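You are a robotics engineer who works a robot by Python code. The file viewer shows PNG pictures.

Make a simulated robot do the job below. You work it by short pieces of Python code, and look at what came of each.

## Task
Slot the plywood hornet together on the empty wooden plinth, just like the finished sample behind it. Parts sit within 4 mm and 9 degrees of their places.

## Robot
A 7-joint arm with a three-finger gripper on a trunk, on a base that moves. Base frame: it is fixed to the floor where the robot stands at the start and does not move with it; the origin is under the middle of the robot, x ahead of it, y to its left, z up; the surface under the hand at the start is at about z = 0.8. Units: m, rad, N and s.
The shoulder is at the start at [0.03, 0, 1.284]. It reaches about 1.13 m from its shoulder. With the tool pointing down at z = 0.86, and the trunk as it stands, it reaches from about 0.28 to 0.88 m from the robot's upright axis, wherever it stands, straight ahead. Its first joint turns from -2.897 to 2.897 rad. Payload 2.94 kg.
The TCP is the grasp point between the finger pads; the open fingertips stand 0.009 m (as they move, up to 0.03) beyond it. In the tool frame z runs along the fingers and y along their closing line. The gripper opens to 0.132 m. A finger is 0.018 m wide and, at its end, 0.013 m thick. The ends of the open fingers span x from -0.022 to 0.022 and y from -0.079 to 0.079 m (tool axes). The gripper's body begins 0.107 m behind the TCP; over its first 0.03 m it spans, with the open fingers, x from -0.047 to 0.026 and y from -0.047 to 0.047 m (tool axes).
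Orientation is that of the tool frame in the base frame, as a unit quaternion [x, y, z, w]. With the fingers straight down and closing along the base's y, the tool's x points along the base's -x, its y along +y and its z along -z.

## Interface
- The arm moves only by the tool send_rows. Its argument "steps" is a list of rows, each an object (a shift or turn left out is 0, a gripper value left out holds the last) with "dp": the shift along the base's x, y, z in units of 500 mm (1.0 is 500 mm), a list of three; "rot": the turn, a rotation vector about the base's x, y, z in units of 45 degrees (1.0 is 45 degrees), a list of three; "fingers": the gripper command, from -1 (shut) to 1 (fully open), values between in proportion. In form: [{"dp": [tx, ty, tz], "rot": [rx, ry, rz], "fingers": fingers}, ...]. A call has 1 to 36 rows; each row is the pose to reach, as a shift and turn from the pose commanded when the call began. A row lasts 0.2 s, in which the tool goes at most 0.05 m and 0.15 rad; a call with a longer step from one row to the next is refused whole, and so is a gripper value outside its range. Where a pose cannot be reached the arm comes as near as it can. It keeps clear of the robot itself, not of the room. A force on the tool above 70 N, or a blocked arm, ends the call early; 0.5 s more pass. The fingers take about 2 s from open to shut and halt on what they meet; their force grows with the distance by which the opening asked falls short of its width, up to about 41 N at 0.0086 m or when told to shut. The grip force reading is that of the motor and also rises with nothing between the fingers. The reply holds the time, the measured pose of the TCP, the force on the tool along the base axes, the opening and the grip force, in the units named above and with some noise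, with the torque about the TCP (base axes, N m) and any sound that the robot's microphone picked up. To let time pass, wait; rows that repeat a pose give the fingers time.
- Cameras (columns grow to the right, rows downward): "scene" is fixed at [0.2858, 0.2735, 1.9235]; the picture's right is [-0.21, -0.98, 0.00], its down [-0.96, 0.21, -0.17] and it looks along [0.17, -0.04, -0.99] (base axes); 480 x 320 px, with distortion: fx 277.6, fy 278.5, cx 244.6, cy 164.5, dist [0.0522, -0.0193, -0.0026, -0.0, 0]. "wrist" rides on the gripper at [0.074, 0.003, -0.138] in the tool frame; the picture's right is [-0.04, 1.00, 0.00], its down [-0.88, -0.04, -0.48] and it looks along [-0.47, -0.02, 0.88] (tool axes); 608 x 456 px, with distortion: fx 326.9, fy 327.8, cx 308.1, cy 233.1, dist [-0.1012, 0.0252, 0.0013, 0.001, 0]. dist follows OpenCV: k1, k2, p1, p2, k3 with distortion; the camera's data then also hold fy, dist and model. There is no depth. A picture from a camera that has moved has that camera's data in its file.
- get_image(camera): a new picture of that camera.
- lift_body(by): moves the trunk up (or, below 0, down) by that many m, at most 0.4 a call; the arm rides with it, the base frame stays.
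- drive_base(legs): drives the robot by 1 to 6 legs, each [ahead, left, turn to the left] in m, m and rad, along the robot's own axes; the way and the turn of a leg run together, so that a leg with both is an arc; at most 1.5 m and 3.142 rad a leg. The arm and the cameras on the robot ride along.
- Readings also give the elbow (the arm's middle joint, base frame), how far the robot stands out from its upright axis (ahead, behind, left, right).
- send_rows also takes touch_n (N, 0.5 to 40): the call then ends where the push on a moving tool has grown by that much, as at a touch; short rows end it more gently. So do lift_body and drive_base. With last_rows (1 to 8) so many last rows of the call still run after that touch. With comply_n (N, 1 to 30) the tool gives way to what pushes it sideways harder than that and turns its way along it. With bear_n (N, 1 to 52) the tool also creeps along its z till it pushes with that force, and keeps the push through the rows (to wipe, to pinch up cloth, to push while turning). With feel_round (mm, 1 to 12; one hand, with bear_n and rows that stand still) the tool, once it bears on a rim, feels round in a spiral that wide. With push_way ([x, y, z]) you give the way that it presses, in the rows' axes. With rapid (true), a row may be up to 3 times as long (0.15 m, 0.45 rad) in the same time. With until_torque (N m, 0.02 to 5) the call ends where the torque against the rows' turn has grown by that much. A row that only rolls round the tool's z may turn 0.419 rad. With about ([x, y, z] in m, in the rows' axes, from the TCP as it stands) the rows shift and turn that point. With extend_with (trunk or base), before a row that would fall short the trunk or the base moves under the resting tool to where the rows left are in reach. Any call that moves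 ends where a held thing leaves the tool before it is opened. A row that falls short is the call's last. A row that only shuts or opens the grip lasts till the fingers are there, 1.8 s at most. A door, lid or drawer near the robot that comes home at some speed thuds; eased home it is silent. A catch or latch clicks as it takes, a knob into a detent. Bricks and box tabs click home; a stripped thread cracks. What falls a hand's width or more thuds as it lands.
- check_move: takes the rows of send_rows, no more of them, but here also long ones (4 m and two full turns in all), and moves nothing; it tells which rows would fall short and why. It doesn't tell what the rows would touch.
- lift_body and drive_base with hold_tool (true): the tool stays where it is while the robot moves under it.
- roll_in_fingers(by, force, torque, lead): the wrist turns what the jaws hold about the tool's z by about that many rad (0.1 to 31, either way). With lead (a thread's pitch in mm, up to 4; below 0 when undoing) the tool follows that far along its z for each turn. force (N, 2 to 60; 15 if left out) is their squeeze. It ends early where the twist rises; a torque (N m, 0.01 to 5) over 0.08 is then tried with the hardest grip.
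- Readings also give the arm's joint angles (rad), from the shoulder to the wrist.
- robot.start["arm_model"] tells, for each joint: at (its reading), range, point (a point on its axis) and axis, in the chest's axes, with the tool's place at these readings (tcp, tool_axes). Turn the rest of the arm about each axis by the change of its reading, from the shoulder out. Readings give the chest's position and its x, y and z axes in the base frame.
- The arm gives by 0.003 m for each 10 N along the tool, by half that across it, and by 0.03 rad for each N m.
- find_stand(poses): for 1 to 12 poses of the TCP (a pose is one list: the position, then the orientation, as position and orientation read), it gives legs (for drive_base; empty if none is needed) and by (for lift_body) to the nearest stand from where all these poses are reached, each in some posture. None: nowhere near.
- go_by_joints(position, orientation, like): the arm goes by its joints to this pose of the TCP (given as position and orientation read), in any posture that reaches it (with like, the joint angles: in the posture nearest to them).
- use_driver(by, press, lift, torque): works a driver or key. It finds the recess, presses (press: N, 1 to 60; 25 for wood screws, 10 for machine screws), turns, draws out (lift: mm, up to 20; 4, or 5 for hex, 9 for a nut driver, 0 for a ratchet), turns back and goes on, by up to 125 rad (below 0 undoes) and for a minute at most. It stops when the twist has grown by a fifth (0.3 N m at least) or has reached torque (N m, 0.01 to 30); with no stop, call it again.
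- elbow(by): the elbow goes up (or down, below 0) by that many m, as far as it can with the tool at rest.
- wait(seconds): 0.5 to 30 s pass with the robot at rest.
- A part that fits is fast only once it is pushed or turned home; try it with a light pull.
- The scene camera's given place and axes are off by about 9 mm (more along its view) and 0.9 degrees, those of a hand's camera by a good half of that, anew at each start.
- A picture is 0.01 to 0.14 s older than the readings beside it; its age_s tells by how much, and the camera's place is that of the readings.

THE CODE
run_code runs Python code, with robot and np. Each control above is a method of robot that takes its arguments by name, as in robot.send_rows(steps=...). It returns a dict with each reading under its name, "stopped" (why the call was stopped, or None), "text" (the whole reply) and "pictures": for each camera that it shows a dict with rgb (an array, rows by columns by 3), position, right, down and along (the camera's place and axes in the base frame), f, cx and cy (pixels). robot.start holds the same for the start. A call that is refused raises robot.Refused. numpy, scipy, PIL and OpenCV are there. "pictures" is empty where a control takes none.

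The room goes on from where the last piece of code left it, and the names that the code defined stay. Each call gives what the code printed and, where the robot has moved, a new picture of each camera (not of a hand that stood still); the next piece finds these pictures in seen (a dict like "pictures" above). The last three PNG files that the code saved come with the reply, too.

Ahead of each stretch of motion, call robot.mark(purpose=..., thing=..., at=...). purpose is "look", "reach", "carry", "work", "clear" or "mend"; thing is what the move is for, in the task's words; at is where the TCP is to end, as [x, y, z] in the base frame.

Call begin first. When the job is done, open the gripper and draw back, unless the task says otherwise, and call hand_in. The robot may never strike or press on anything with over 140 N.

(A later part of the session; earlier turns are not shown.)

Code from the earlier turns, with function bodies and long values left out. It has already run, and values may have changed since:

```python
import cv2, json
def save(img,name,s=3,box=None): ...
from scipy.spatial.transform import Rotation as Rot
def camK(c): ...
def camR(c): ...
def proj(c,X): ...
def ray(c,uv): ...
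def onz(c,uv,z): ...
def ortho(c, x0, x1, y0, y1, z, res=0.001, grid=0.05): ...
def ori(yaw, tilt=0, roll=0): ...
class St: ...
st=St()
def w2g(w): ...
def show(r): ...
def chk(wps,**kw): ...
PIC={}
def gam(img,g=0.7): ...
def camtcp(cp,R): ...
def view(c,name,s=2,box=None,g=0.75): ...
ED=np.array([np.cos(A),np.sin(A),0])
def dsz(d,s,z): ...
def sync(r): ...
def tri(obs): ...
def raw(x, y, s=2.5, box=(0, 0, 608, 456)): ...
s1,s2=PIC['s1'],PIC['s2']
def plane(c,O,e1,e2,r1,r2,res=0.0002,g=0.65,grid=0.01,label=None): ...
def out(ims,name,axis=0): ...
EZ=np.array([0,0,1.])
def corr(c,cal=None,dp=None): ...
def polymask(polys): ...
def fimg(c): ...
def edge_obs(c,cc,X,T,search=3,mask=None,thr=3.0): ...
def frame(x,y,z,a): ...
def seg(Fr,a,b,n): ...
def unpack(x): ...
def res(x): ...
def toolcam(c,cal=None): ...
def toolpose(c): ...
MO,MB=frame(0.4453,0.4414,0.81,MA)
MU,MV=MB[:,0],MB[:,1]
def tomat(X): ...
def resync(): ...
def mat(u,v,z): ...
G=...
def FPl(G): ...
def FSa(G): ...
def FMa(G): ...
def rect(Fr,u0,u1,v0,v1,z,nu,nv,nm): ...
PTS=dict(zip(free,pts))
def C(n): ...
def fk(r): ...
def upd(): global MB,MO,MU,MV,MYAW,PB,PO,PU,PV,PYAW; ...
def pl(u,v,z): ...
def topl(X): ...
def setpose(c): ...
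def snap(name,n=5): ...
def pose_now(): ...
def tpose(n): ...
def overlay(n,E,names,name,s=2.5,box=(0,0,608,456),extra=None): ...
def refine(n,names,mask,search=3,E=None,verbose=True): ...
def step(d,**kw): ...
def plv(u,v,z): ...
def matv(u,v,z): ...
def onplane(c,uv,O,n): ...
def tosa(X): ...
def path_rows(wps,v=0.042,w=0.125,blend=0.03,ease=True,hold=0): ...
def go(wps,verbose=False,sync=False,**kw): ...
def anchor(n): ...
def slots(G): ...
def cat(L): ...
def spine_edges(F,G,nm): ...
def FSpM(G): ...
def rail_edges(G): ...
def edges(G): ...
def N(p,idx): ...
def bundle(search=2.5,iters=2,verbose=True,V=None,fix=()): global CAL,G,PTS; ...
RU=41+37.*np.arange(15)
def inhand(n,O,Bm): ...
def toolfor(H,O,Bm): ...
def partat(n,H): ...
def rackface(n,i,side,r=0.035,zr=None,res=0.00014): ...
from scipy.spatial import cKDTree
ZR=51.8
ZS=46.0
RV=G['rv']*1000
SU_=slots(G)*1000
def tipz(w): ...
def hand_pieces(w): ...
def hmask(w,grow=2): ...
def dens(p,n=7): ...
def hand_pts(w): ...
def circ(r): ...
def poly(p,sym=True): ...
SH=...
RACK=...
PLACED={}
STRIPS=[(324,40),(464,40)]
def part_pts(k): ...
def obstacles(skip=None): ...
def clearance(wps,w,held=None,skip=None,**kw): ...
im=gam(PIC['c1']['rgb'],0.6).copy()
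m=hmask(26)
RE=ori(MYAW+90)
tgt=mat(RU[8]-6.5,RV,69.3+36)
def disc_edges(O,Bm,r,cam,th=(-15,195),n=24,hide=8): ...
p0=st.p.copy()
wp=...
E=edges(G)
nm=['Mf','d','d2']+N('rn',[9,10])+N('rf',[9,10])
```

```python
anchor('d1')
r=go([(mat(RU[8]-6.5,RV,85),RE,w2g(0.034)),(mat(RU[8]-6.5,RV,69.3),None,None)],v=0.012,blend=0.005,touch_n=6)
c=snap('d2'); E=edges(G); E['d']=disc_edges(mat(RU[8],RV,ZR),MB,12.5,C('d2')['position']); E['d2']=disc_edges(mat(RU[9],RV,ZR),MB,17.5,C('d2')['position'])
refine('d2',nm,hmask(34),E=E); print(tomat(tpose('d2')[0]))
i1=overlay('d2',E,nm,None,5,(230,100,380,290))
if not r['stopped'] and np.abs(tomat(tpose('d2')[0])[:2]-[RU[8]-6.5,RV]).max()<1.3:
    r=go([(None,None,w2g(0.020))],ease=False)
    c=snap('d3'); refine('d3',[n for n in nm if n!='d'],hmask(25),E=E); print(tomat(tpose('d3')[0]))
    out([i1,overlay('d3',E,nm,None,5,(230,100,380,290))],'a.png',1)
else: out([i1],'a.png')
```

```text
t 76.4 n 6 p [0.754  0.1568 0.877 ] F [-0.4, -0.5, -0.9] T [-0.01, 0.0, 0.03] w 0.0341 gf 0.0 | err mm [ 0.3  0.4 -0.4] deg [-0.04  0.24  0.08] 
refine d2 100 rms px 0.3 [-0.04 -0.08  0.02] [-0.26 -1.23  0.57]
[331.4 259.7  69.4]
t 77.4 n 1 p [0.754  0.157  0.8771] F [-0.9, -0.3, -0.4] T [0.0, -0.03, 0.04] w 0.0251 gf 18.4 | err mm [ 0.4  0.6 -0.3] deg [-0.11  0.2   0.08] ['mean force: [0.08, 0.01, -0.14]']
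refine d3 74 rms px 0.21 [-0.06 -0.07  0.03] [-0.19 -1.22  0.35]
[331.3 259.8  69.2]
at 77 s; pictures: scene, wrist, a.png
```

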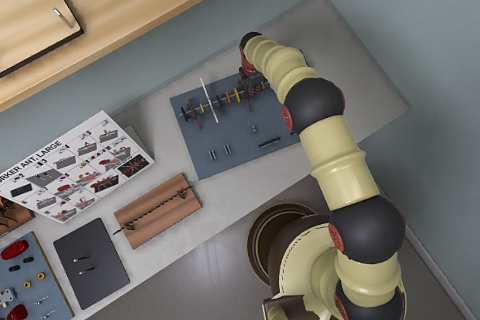

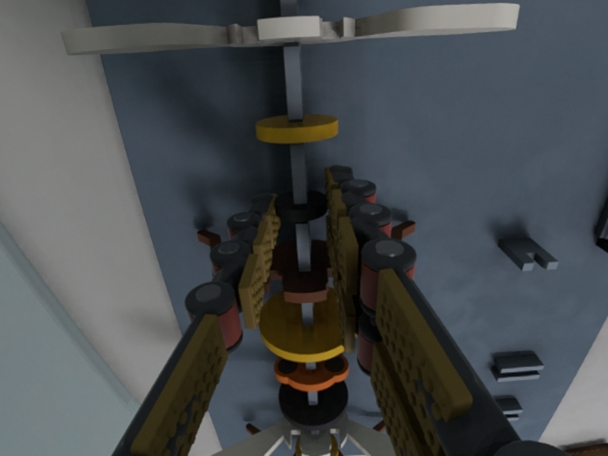

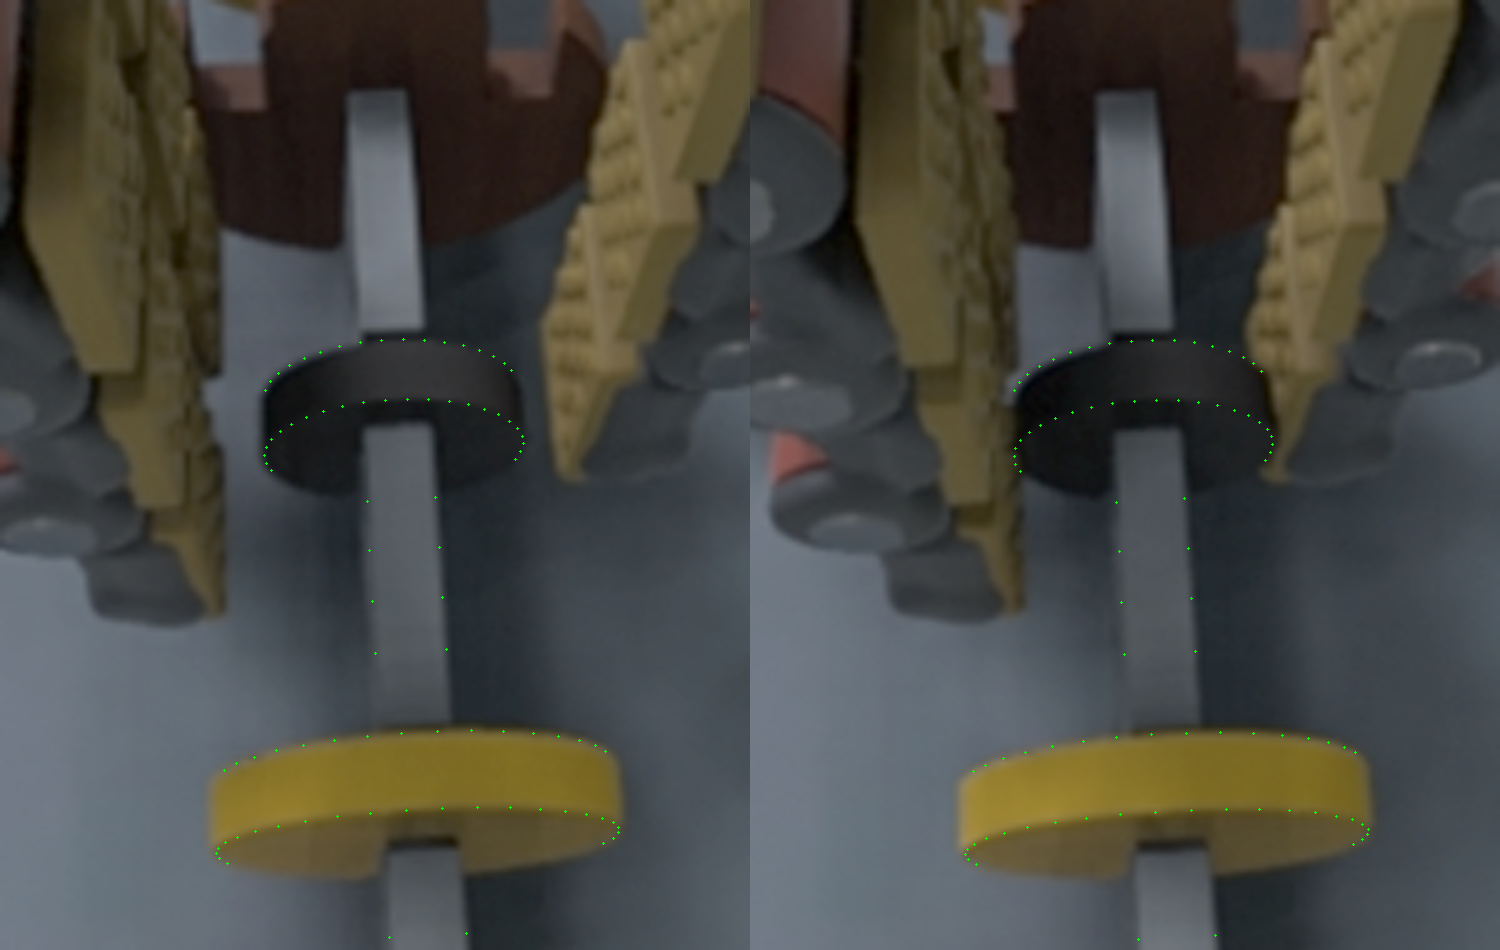

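```python
H=inhand('d3',mat(RU[8],RV,ZR),MB); print(H[0]*1000); kind=RACK.pop(9); held=H[1].apply(part_pts(kind))+H[0]
anchor('d3'); p0=st.p.copy()
tgt,Rt=toolfor(H,pl(SU_[0],0,77),PB)
wp=[(p0+[0,0,0.07],None,None),(mat(215,120,140),None,None),(tgt+[0,0,0.03]+plv(10,0,0),Rt,None),(tgt,None,None)]
kw=dict(blend=[0.035,0.1,0.03],v=[0.02,0.042,0.042,0.012])
cl=clearance(wp,25,held,**kw); print(cl)
assert min(min(x) for x in cl[5:-3])>12
robot.mark(purpose='carry',thing='smallest black abdomen disc',at=(tgt-[0,0,0.031]).tolist())
r=go(wp,**kw)
def FSpP(): return pl(KU[0],KU[1],ZS),PB
KU=[0.,0.]
def post_edges():
    F=FPl(G); E={}
    for s,nm in ((-1,'A'),(1,'B')):
        u=s*0.110
        for q,k in ((-1,'l'),(1,'r')): E[nm+k]=cat([seg(F,(u+q*0.003,t*0.0065,0.056),(u+q*0.003,t*0.0115,0.056),3) for t in (-1,1)])
    return E
def pedges():
    E=edges(G); E.update(spine_edges(FSpP(),G,'q')); E.update(post_edges()); return E
c=snap('d4'); E=pedges(); nm=['Pn','Pf','Pl','Al','Ar']+N('qn',[1,2,3,4,5])+N('qf',[1,2,3,4,5])
refine('d4',nm,hmask(25),E=E); O,Rk=partat('d4',H); print(topl(O),(Rot.from_matrix(PB).inv()*Rk).as_rotvec(degrees=True).round(2))
E['d']=disc_edges(O,Rk.as_matrix(),12.5,C('d4')['position'])
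overlay('d4',E,nm+['d'],'a.png'); overlay('d4',E,nm+['d'],'b.png',7,(240,100,370,260))
```

```text
[ 5.69119918  0.14290235 17.43928269]
[(3, 4), (6, 1), (6, 7), (16, 26), (29, 33), (36, 41), (46, 51), (55, 68), (31, 49), (30, 48), (45, 59), (72, 84), (75, 99), (50, 72), (41, 52), (35, 45), (33, 40), (33, 36), (33, 35), (30, 31), (30, 28), (31, 30), (30, 28), (23, 20), (17, 13), (13, 8), (12, 6)]
t 83.3 n 27 p [0.3173 0.7551 0.9197] F [0.0, -0.4, 0.4] T [-0.04, 0.02, 0.01] w 0.0251 gf 18.0 | err mm [-0.3  1.   0.3] deg [ 0.14 -0.1  -0.18] 
refine d4 76 rms px 0.23 [ 0.16 -0.17 -0.06] [-0.44  0.01 -0.31]
[-138.5    0.4   77.1] [ 0.35  0.19 -0.24]
at 83 s; pictures: scene, wrist, a.png, b.png
```

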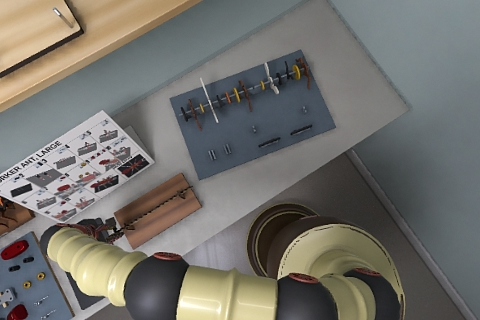

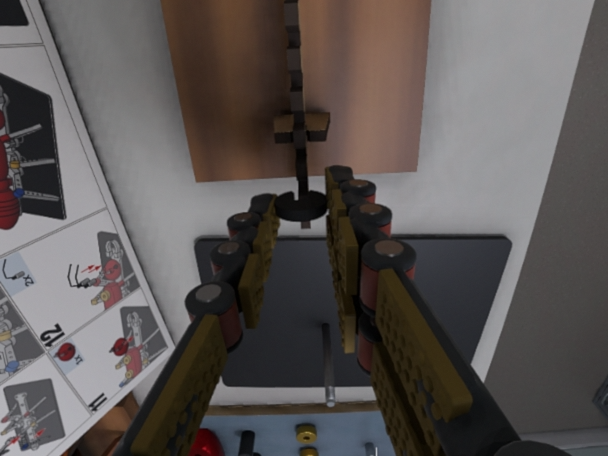

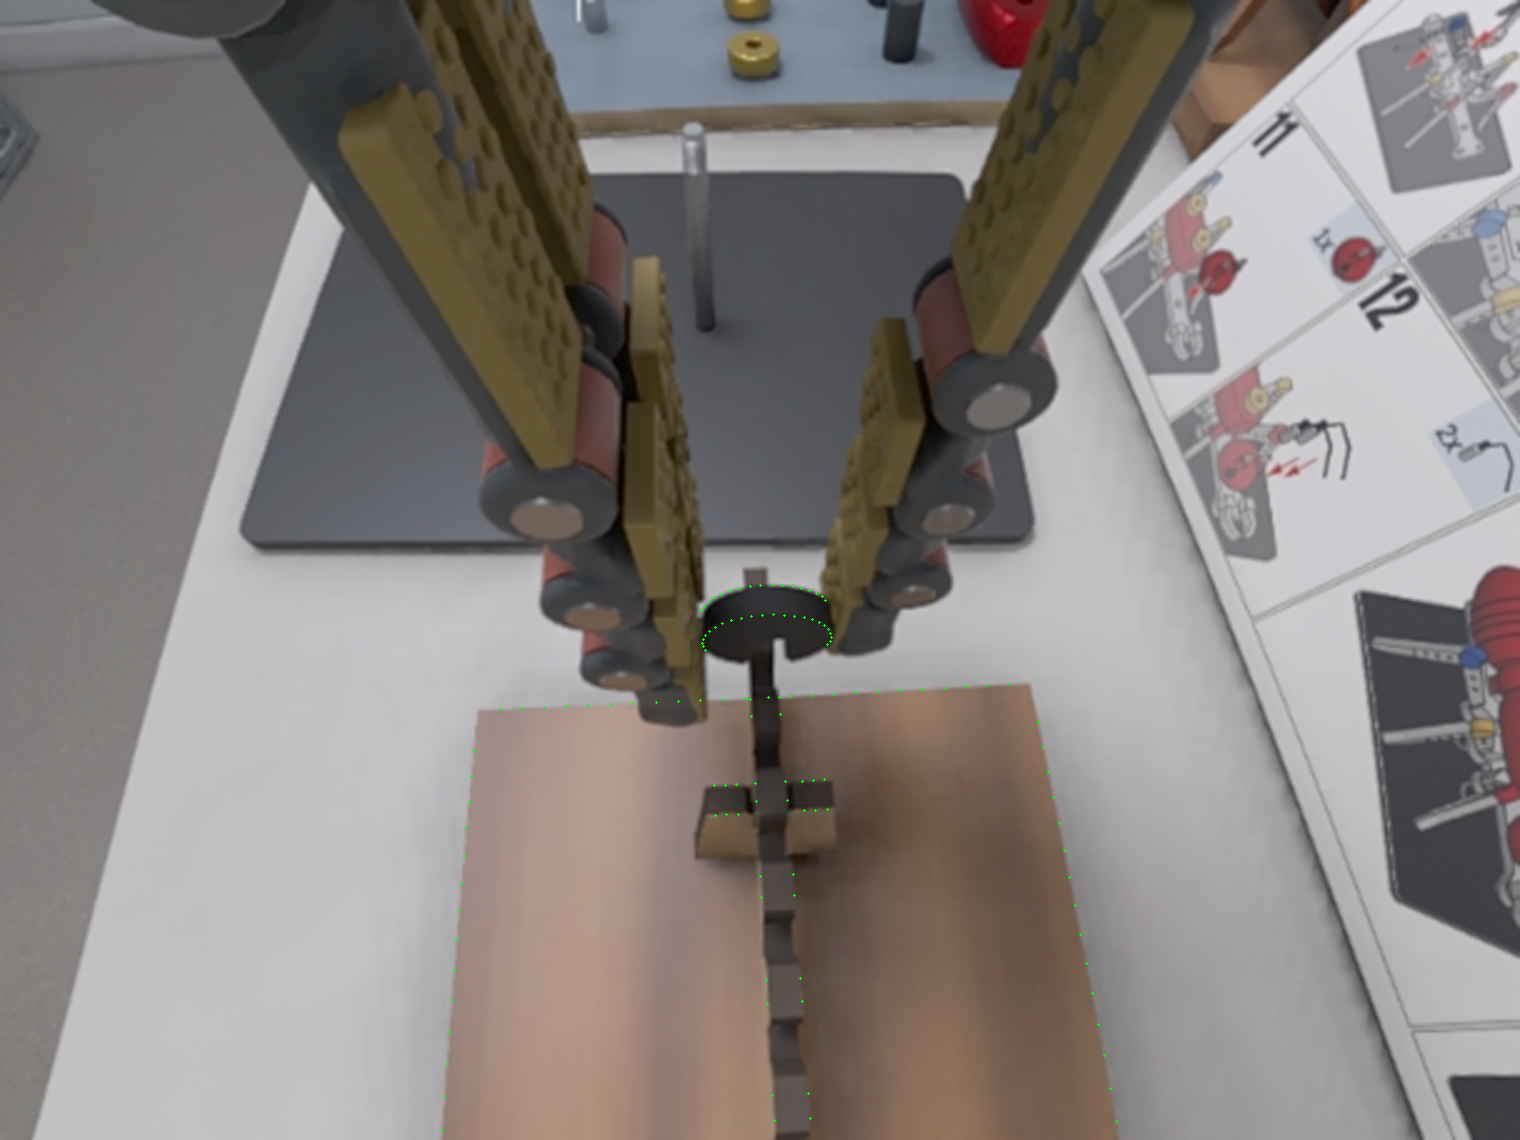

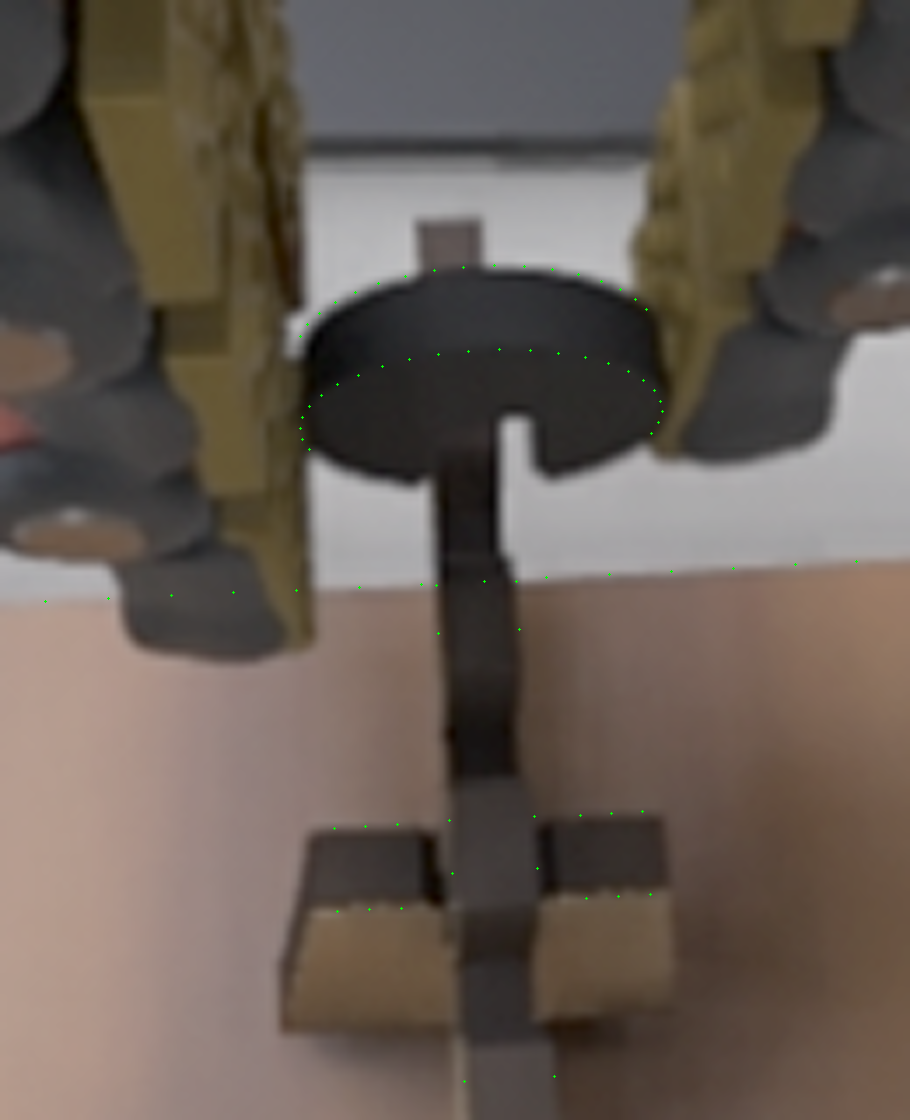

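```python
p0=st.p.copy()
r=go([(p0+plv(1.5,-0.4,-6),None,None),(p0+plv(1.5,-0.4,-35),None,None)],v=[0.002,0.003],ease=False,blend=0,touch_n=6)
c=snap('d5'); refine('d5',nm,hmask(25),E=E); O,Rk=partat('d5',H); print(topl(O),(Rot.from_matrix(PB).inv()*Rk).as_rotvec(degrees=True).round(2))
E['d']=disc_edges(O,Rk.as_matrix(),12.5,C('d5')['position'])
overlay('d5',E,nm+['d'],'b.png',7,(240,100,370,260))
```

```text
t 86.2 n 13 p [0.3168 0.7559 0.8848] F [-0.3, -0.2, 2.7] T [-0.04, 0.01, -0.04] w 0.0251 gf 18.2 | err mm [-0.9  3.4  0.4] deg [ 0.15 -0.08 -0.18] 
refine d5 65 rms px 0.4 [ 0.01 -0.42 -0.04] [-0.39 -0.45  0.16]
[-138.3    0.5   42.4] [ 0.52 -0.02 -0.23]
at 86 s; pictures: scene, wrist, b.png
```

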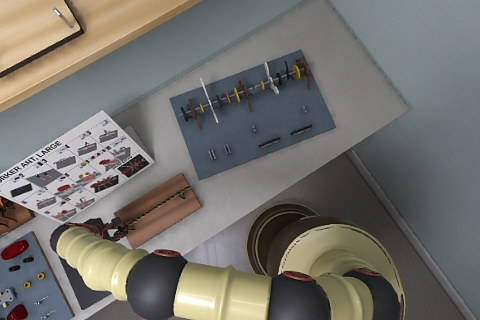

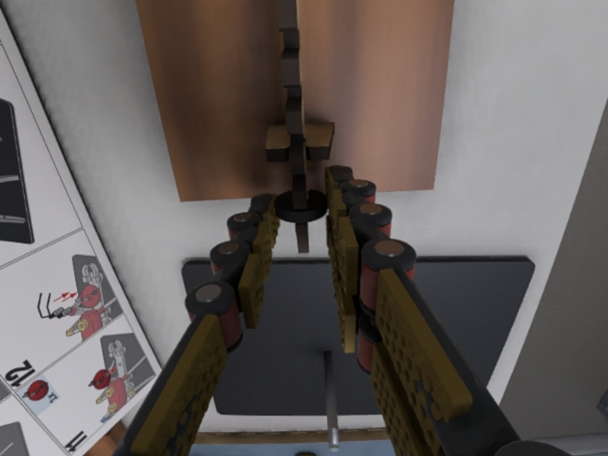

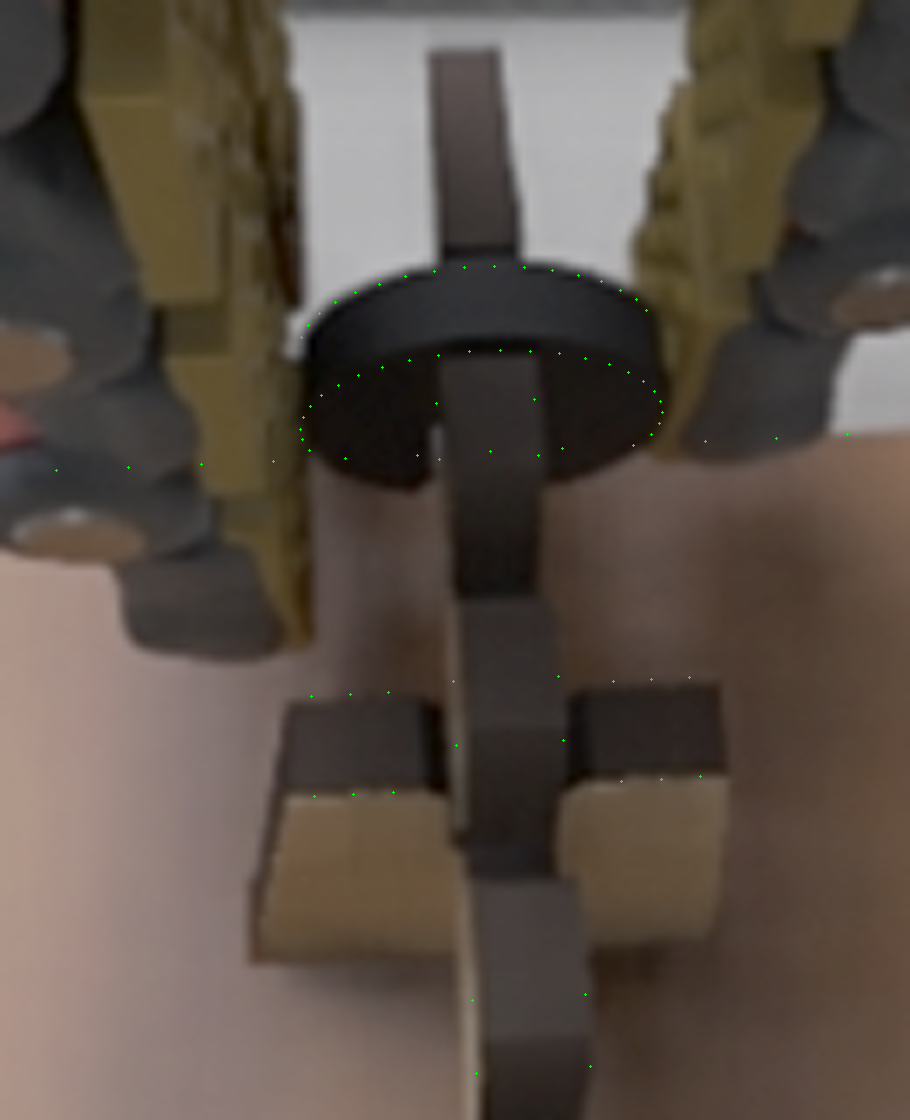

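```python
def scn(n=6):
    ims=[robot.get_image(camera='scene')['pictures']['scene'] for i in range(n)]
    S=dict(ims[0]); S['rgb']=np.mean([i['rgb'].astype(float) for i in ims],0).round().astype(np.uint8); return S
S1=scn(); save(gam(S1['rgb'],0.8),'a.png',12,(100,160,215,255))
refine('d5',['Pn','Pf','Pl','Al','Ar'],hmask(25),E=E); O,Rk=partat('d5',H); print(topl(O))
ims=[]
for ang in (0,3,6):
    Rr=Rot.from_rotvec(-PV*np.radians(ang)).as_matrix(); piv=pl(-113,0,38)
    Ek=spine_edges((piv+Rr@(pl(0,0,ZS)-piv),Rr@PB),G,'q')
    ims.append(overlay('d5',Ek,N('qn',[1,2,3,4,5])+N('qf',[1,2,3,4,5]),None,5,(255,0,345,260)))
out(ims,'b.png',1)
```

```text
refine d5 48 rms px 0.24 [-0.1  -0.13 -0.04] [ 0.82 -0.02  0.24]
[-138.3    1.    42.4]
at 86 s; pictures: a.png, b.png
```

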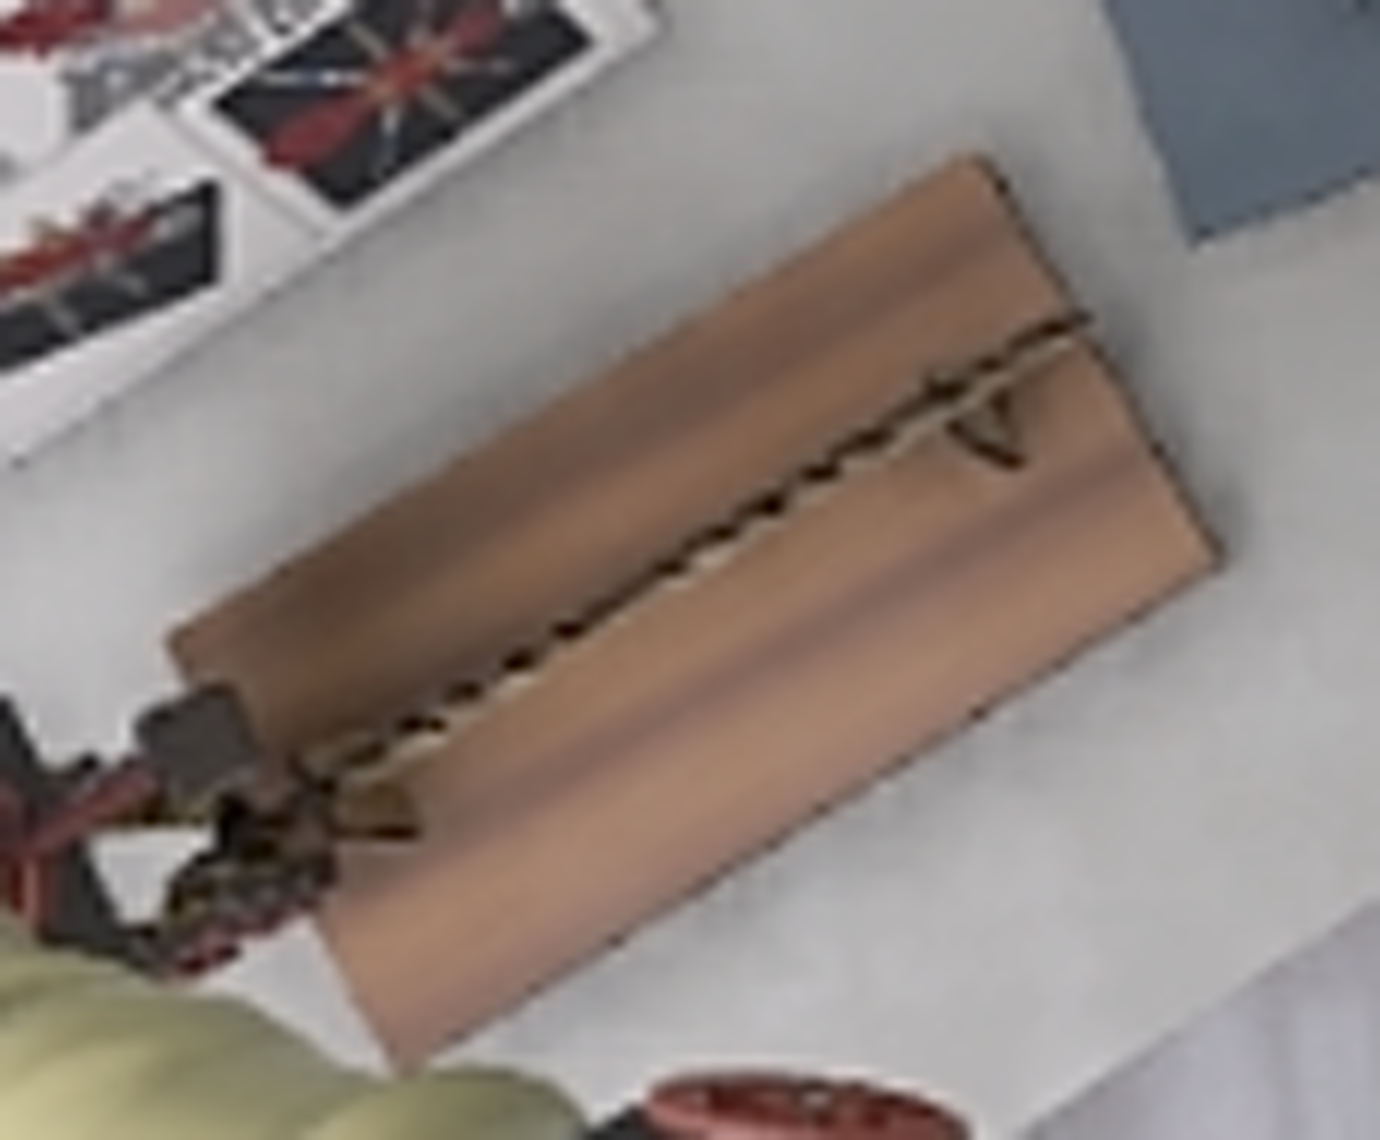

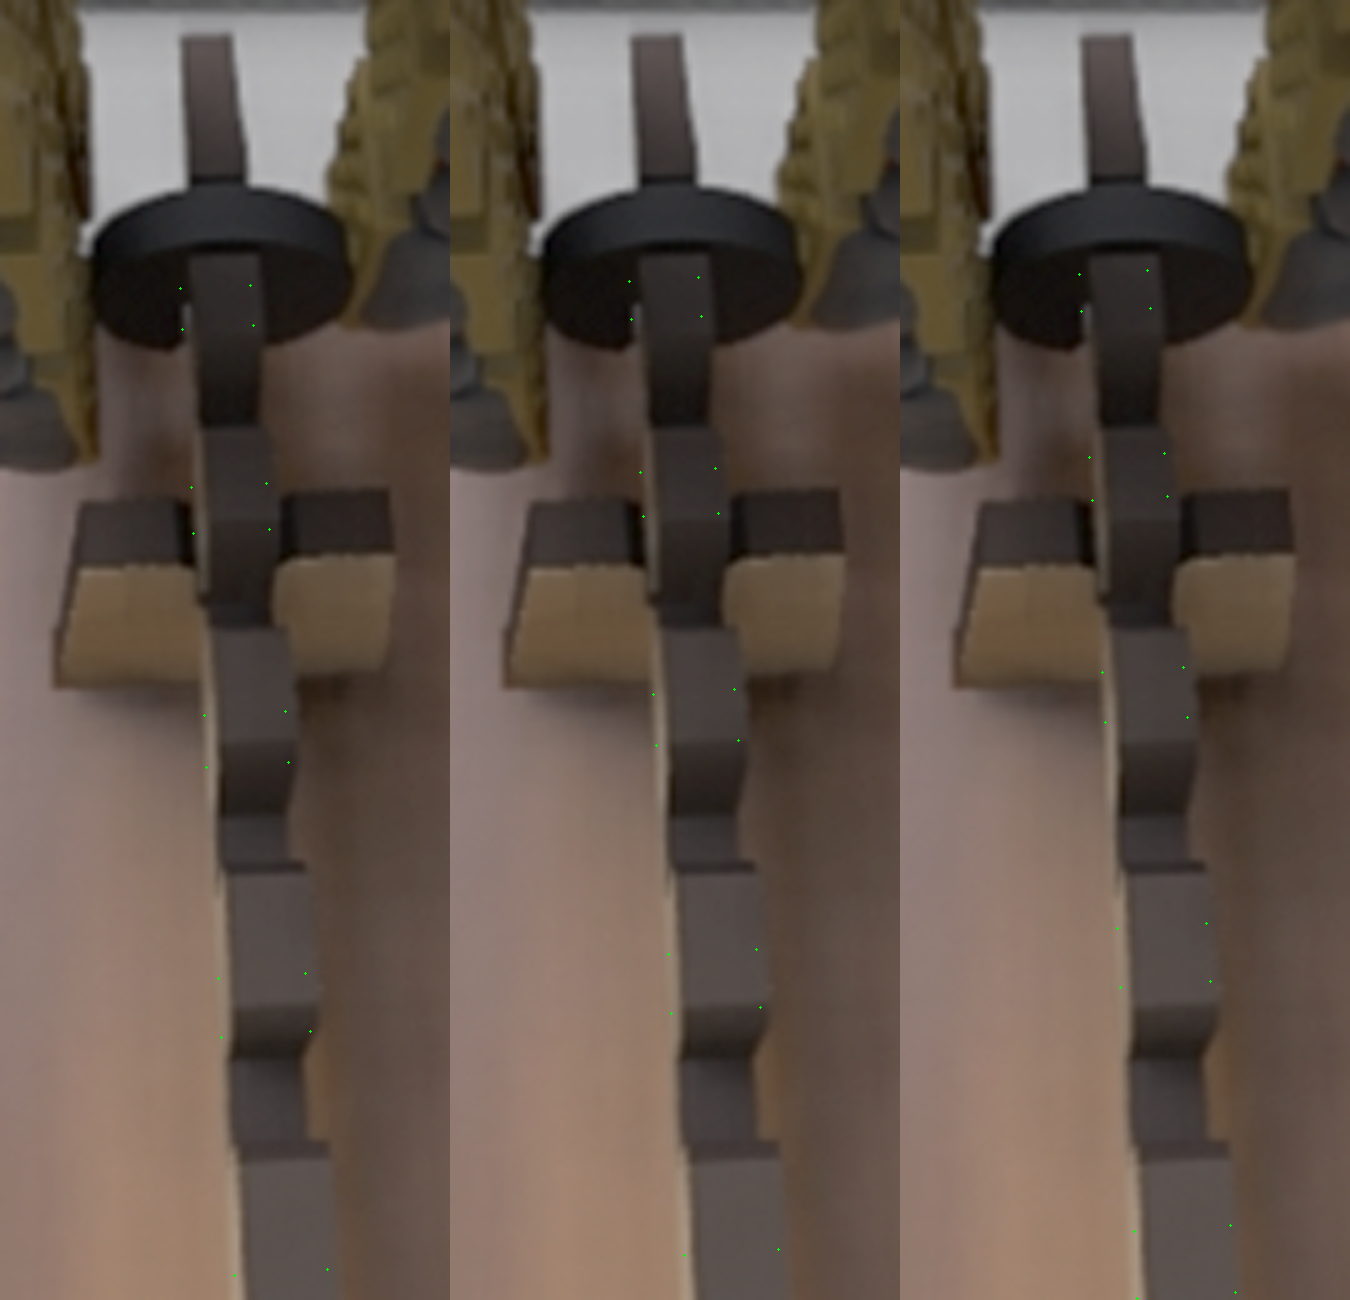

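```python
robot.mark(purpose='mend',thing='spine',at=(st.p+plv(0.8,-0.5,3.6)).tolist())
r=step(plv(0.8,-0.5,3.6),v=0.0006,ease=False)
c=snap('d6'); refine('d6',['Pn','Pf','Pl','Al','Ar'],hmask(25),E=E); O,Rk=partat('d6',H); print(topl(O))
ims=[]
for ang in (0,3,6):
    Rr=Rot.from_rotvec(-PV*np.radians(ang)).as_matrix(); piv=pl(-113,0,38)
    Ek=spine_edges((piv+Rr@(pl(0,0,ZS)-piv),Rr@PB),G,'q')
    ims.append(overlay('d6',Ek,N('qn',[1,2,3,4,5])+N('qf',[1,2,3,4,5]),None,5,(255,0,345,260)))
out(ims,'b.png',1); S2=scn(); save(gam(S2['rgb'],0.8),'a.png',12,(100,160,215,255))
```

```text
t 87.8 n 7 p [0.3171 0.7522 0.8878] F [0.3, 0.2, 1.2] T [0.02, -0.01, 0.02] w 0.0251 gf 17.5 | err mm [-0.4  0.6 -0.2] deg [ 0.13 -0.05 -0.16] 
refine d6 37 rms px 0.09 [ 0.08 -0.08 -0.03] [ 0.69  0.56 -0.07]
[-135.8    0.    45.3]
at 88 s; pictures: scene, wrist, b.png, a.png
```

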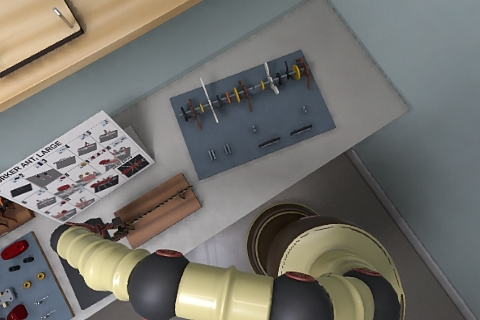

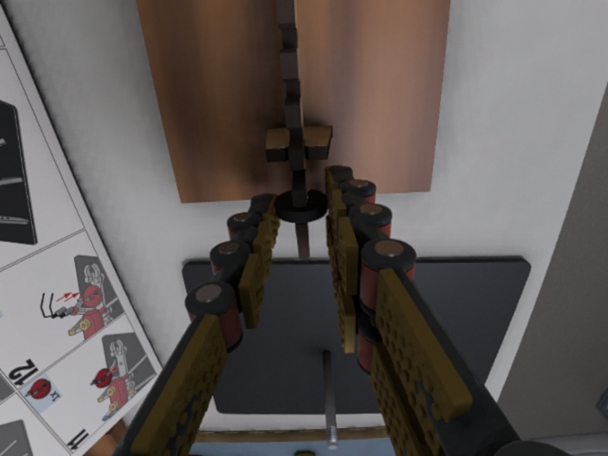

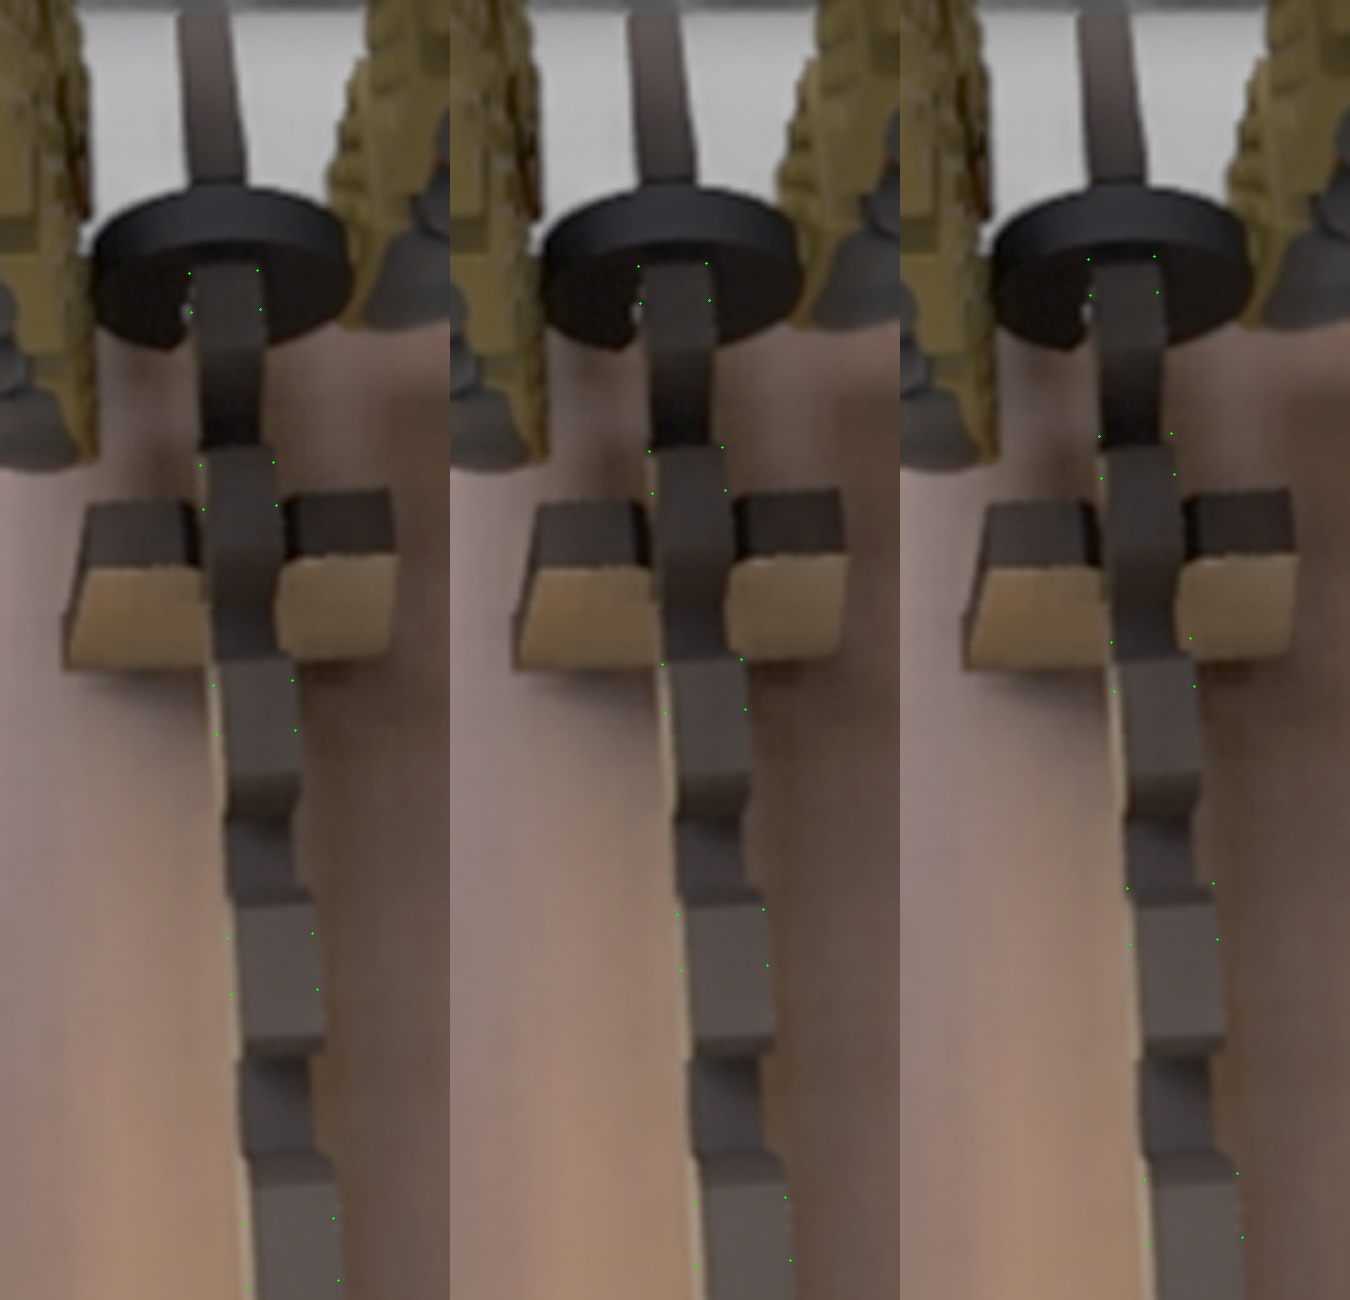

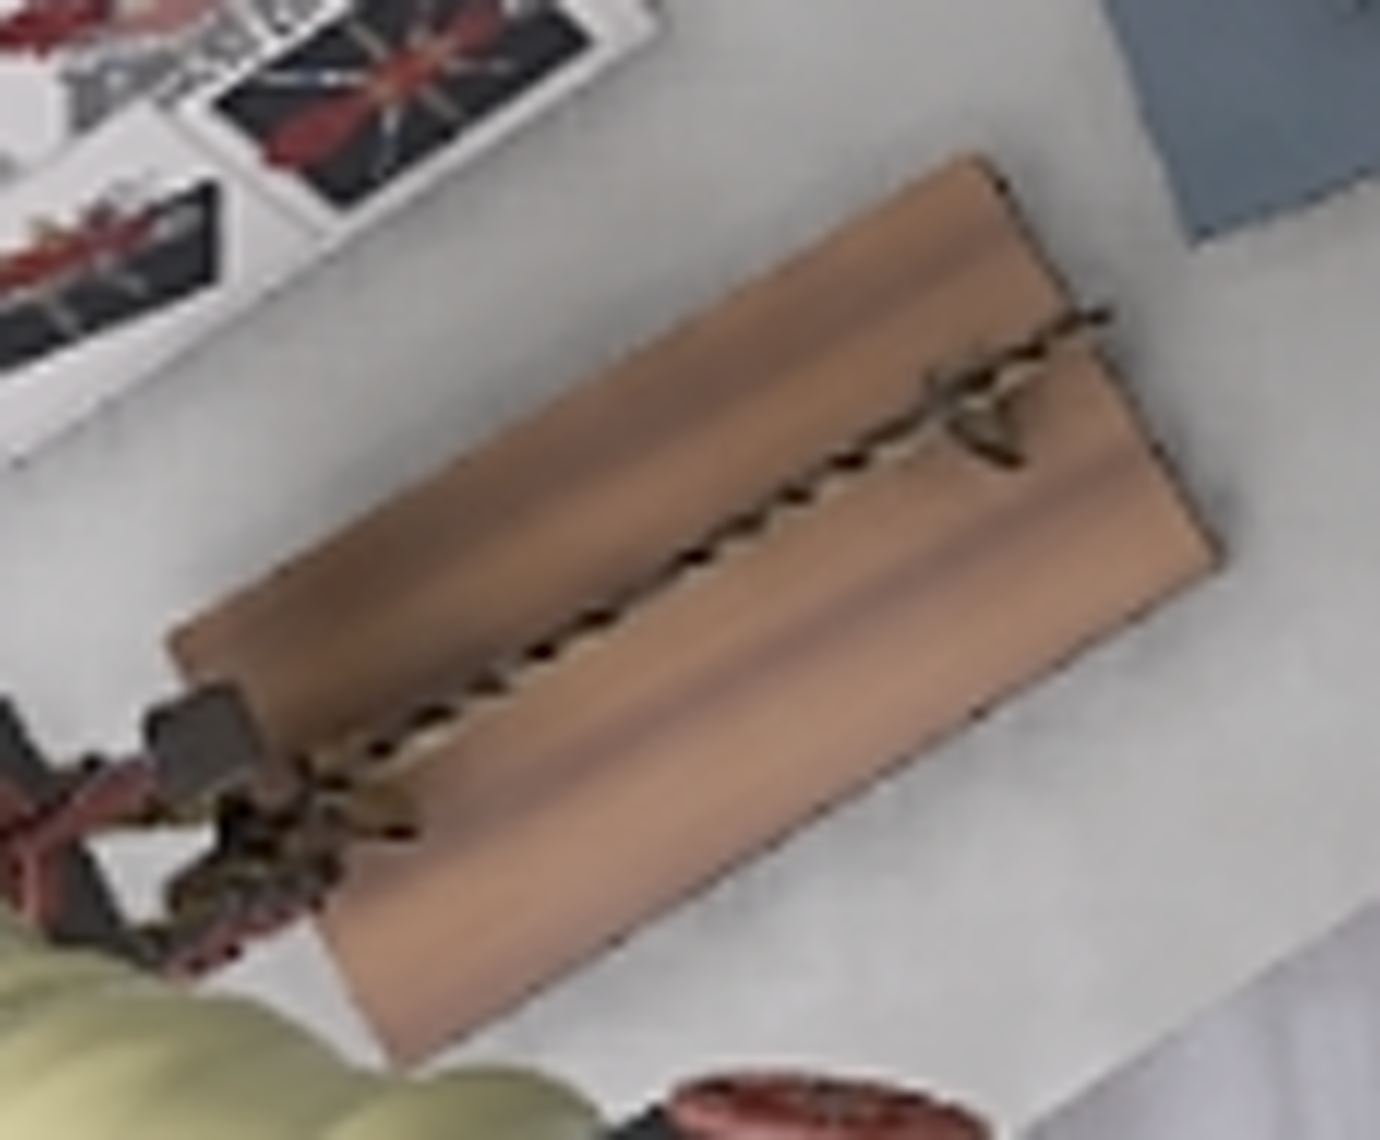

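```python
PLACED[1]='d12'; RAD={'d12':12.5,'d17':17.5,'d24':24,'d29':29.5}
def rack_model(n,names_extra=()):
    E=edges(G); nm=['Mf','Ml','Mr']; cam=C(n)['position']; uc=tomat(tpose(n)[0])[0]
    for i,k in RACK.items():
        if k in RAD and abs(RU[i-1]-uc)<60:
            E['d%d'%i]=disc_edges(mat(RU[i-1],RV,ZR),MB,RAD[k],cam); nm.append('d%d'%i)
    return E,nm
robot.mark(purpose='clear',thing='smallest black abdomen disc',at=(st.p+[0,0,0.06]).tolist())
r=go([(None,None,w2g(0.036))],ease=False)
c=snap('d7'); refine('d7',['Pn','Pf','Pl','Al','Ar'],hmask(36),E=E); E['d']=disc_edges(pl(SU_[0],0,ZS),PB,12.5,C('d7')['position'])
overlay('d7',E,nm+['d'],'b.png',6,(230,0,380,260))
anchor('d7'); p0=st.p.copy(); tgt=mat(RU[9]-6.5,RV,69.3+36)
wp=[(p0+[0,0,0.075],None,None),(mat(215,115,140),None,w2g(0.046)),(tgt+[0,0,0.025]+matv(-8,-10,0),RE,None),(tgt,None,None)]
kw=dict(blend=[0.04,0.1,0.025],v=[0.03,0.045,0.04,0.012]); cl=clearance(wp,46,**kw); print(cl); assert min(cl[4:-2])>12
robot.mark(purpose='reach',thing='small yellow abdomen disc',at=mat(RU[9]-6.5,RV,69.3).tolist())
r=go(wp,**kw)
c=snap('e1'); E,nm=rack_model('e1'); nm=['Mf','d10']+N('rn',[8,9,10,11])+N('rf',[8,9,10,11])
refine('e1',nm,hmask(46),E=E); print(tomat(tpose('e1')[0]),(tpose('e1')[1]*RE.inv()).as_rotvec(degrees=True).round(2))
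overlay('e1',E,nm,'a.png')
```

```text
t 88.8 n 1 p [0.317  0.7528 0.8878] F [-0.3, 0.4, -0.1] T [0.01, 0.02, 0.01] w 0.0365 gf 0.1 | err mm [-0.5  1.2 -0.2] deg [ 0.04 -0.01 -0.19] ['mean force: [0.05, 0.17, 0.51]']
refine d7 48 rms px 0.34 [-0.08 -0.1  -0.05] [ 0.35  1.33 -0.21]
[10, 12, 26, 44, 43, 43, 44, 43, 42, 41, 44, 57, 85, 54, 31, 25, 35, 58, 41, 32, 31, 30, 24, 20, 19, 18]
t 94.4 n 26 p [0.7599 0.1183 0.9152] F [0.6, 0.8, 0.3] T [0.01, -0.03, 0.02] w 0.0462 gf 0.1 | err mm [ 0.5 -1.5  1.8] deg [ 0.24 -0.    0.49] 
refine e1 93 rms px 0.23 [-0.06 -0.07  0.09] [-0.81 -0.42  0.43]
[369.5 259.  107.4] [ 0.19 -0.07  0.58]
at 94 s; pictures: scene, wrist, b.png, a.png
```

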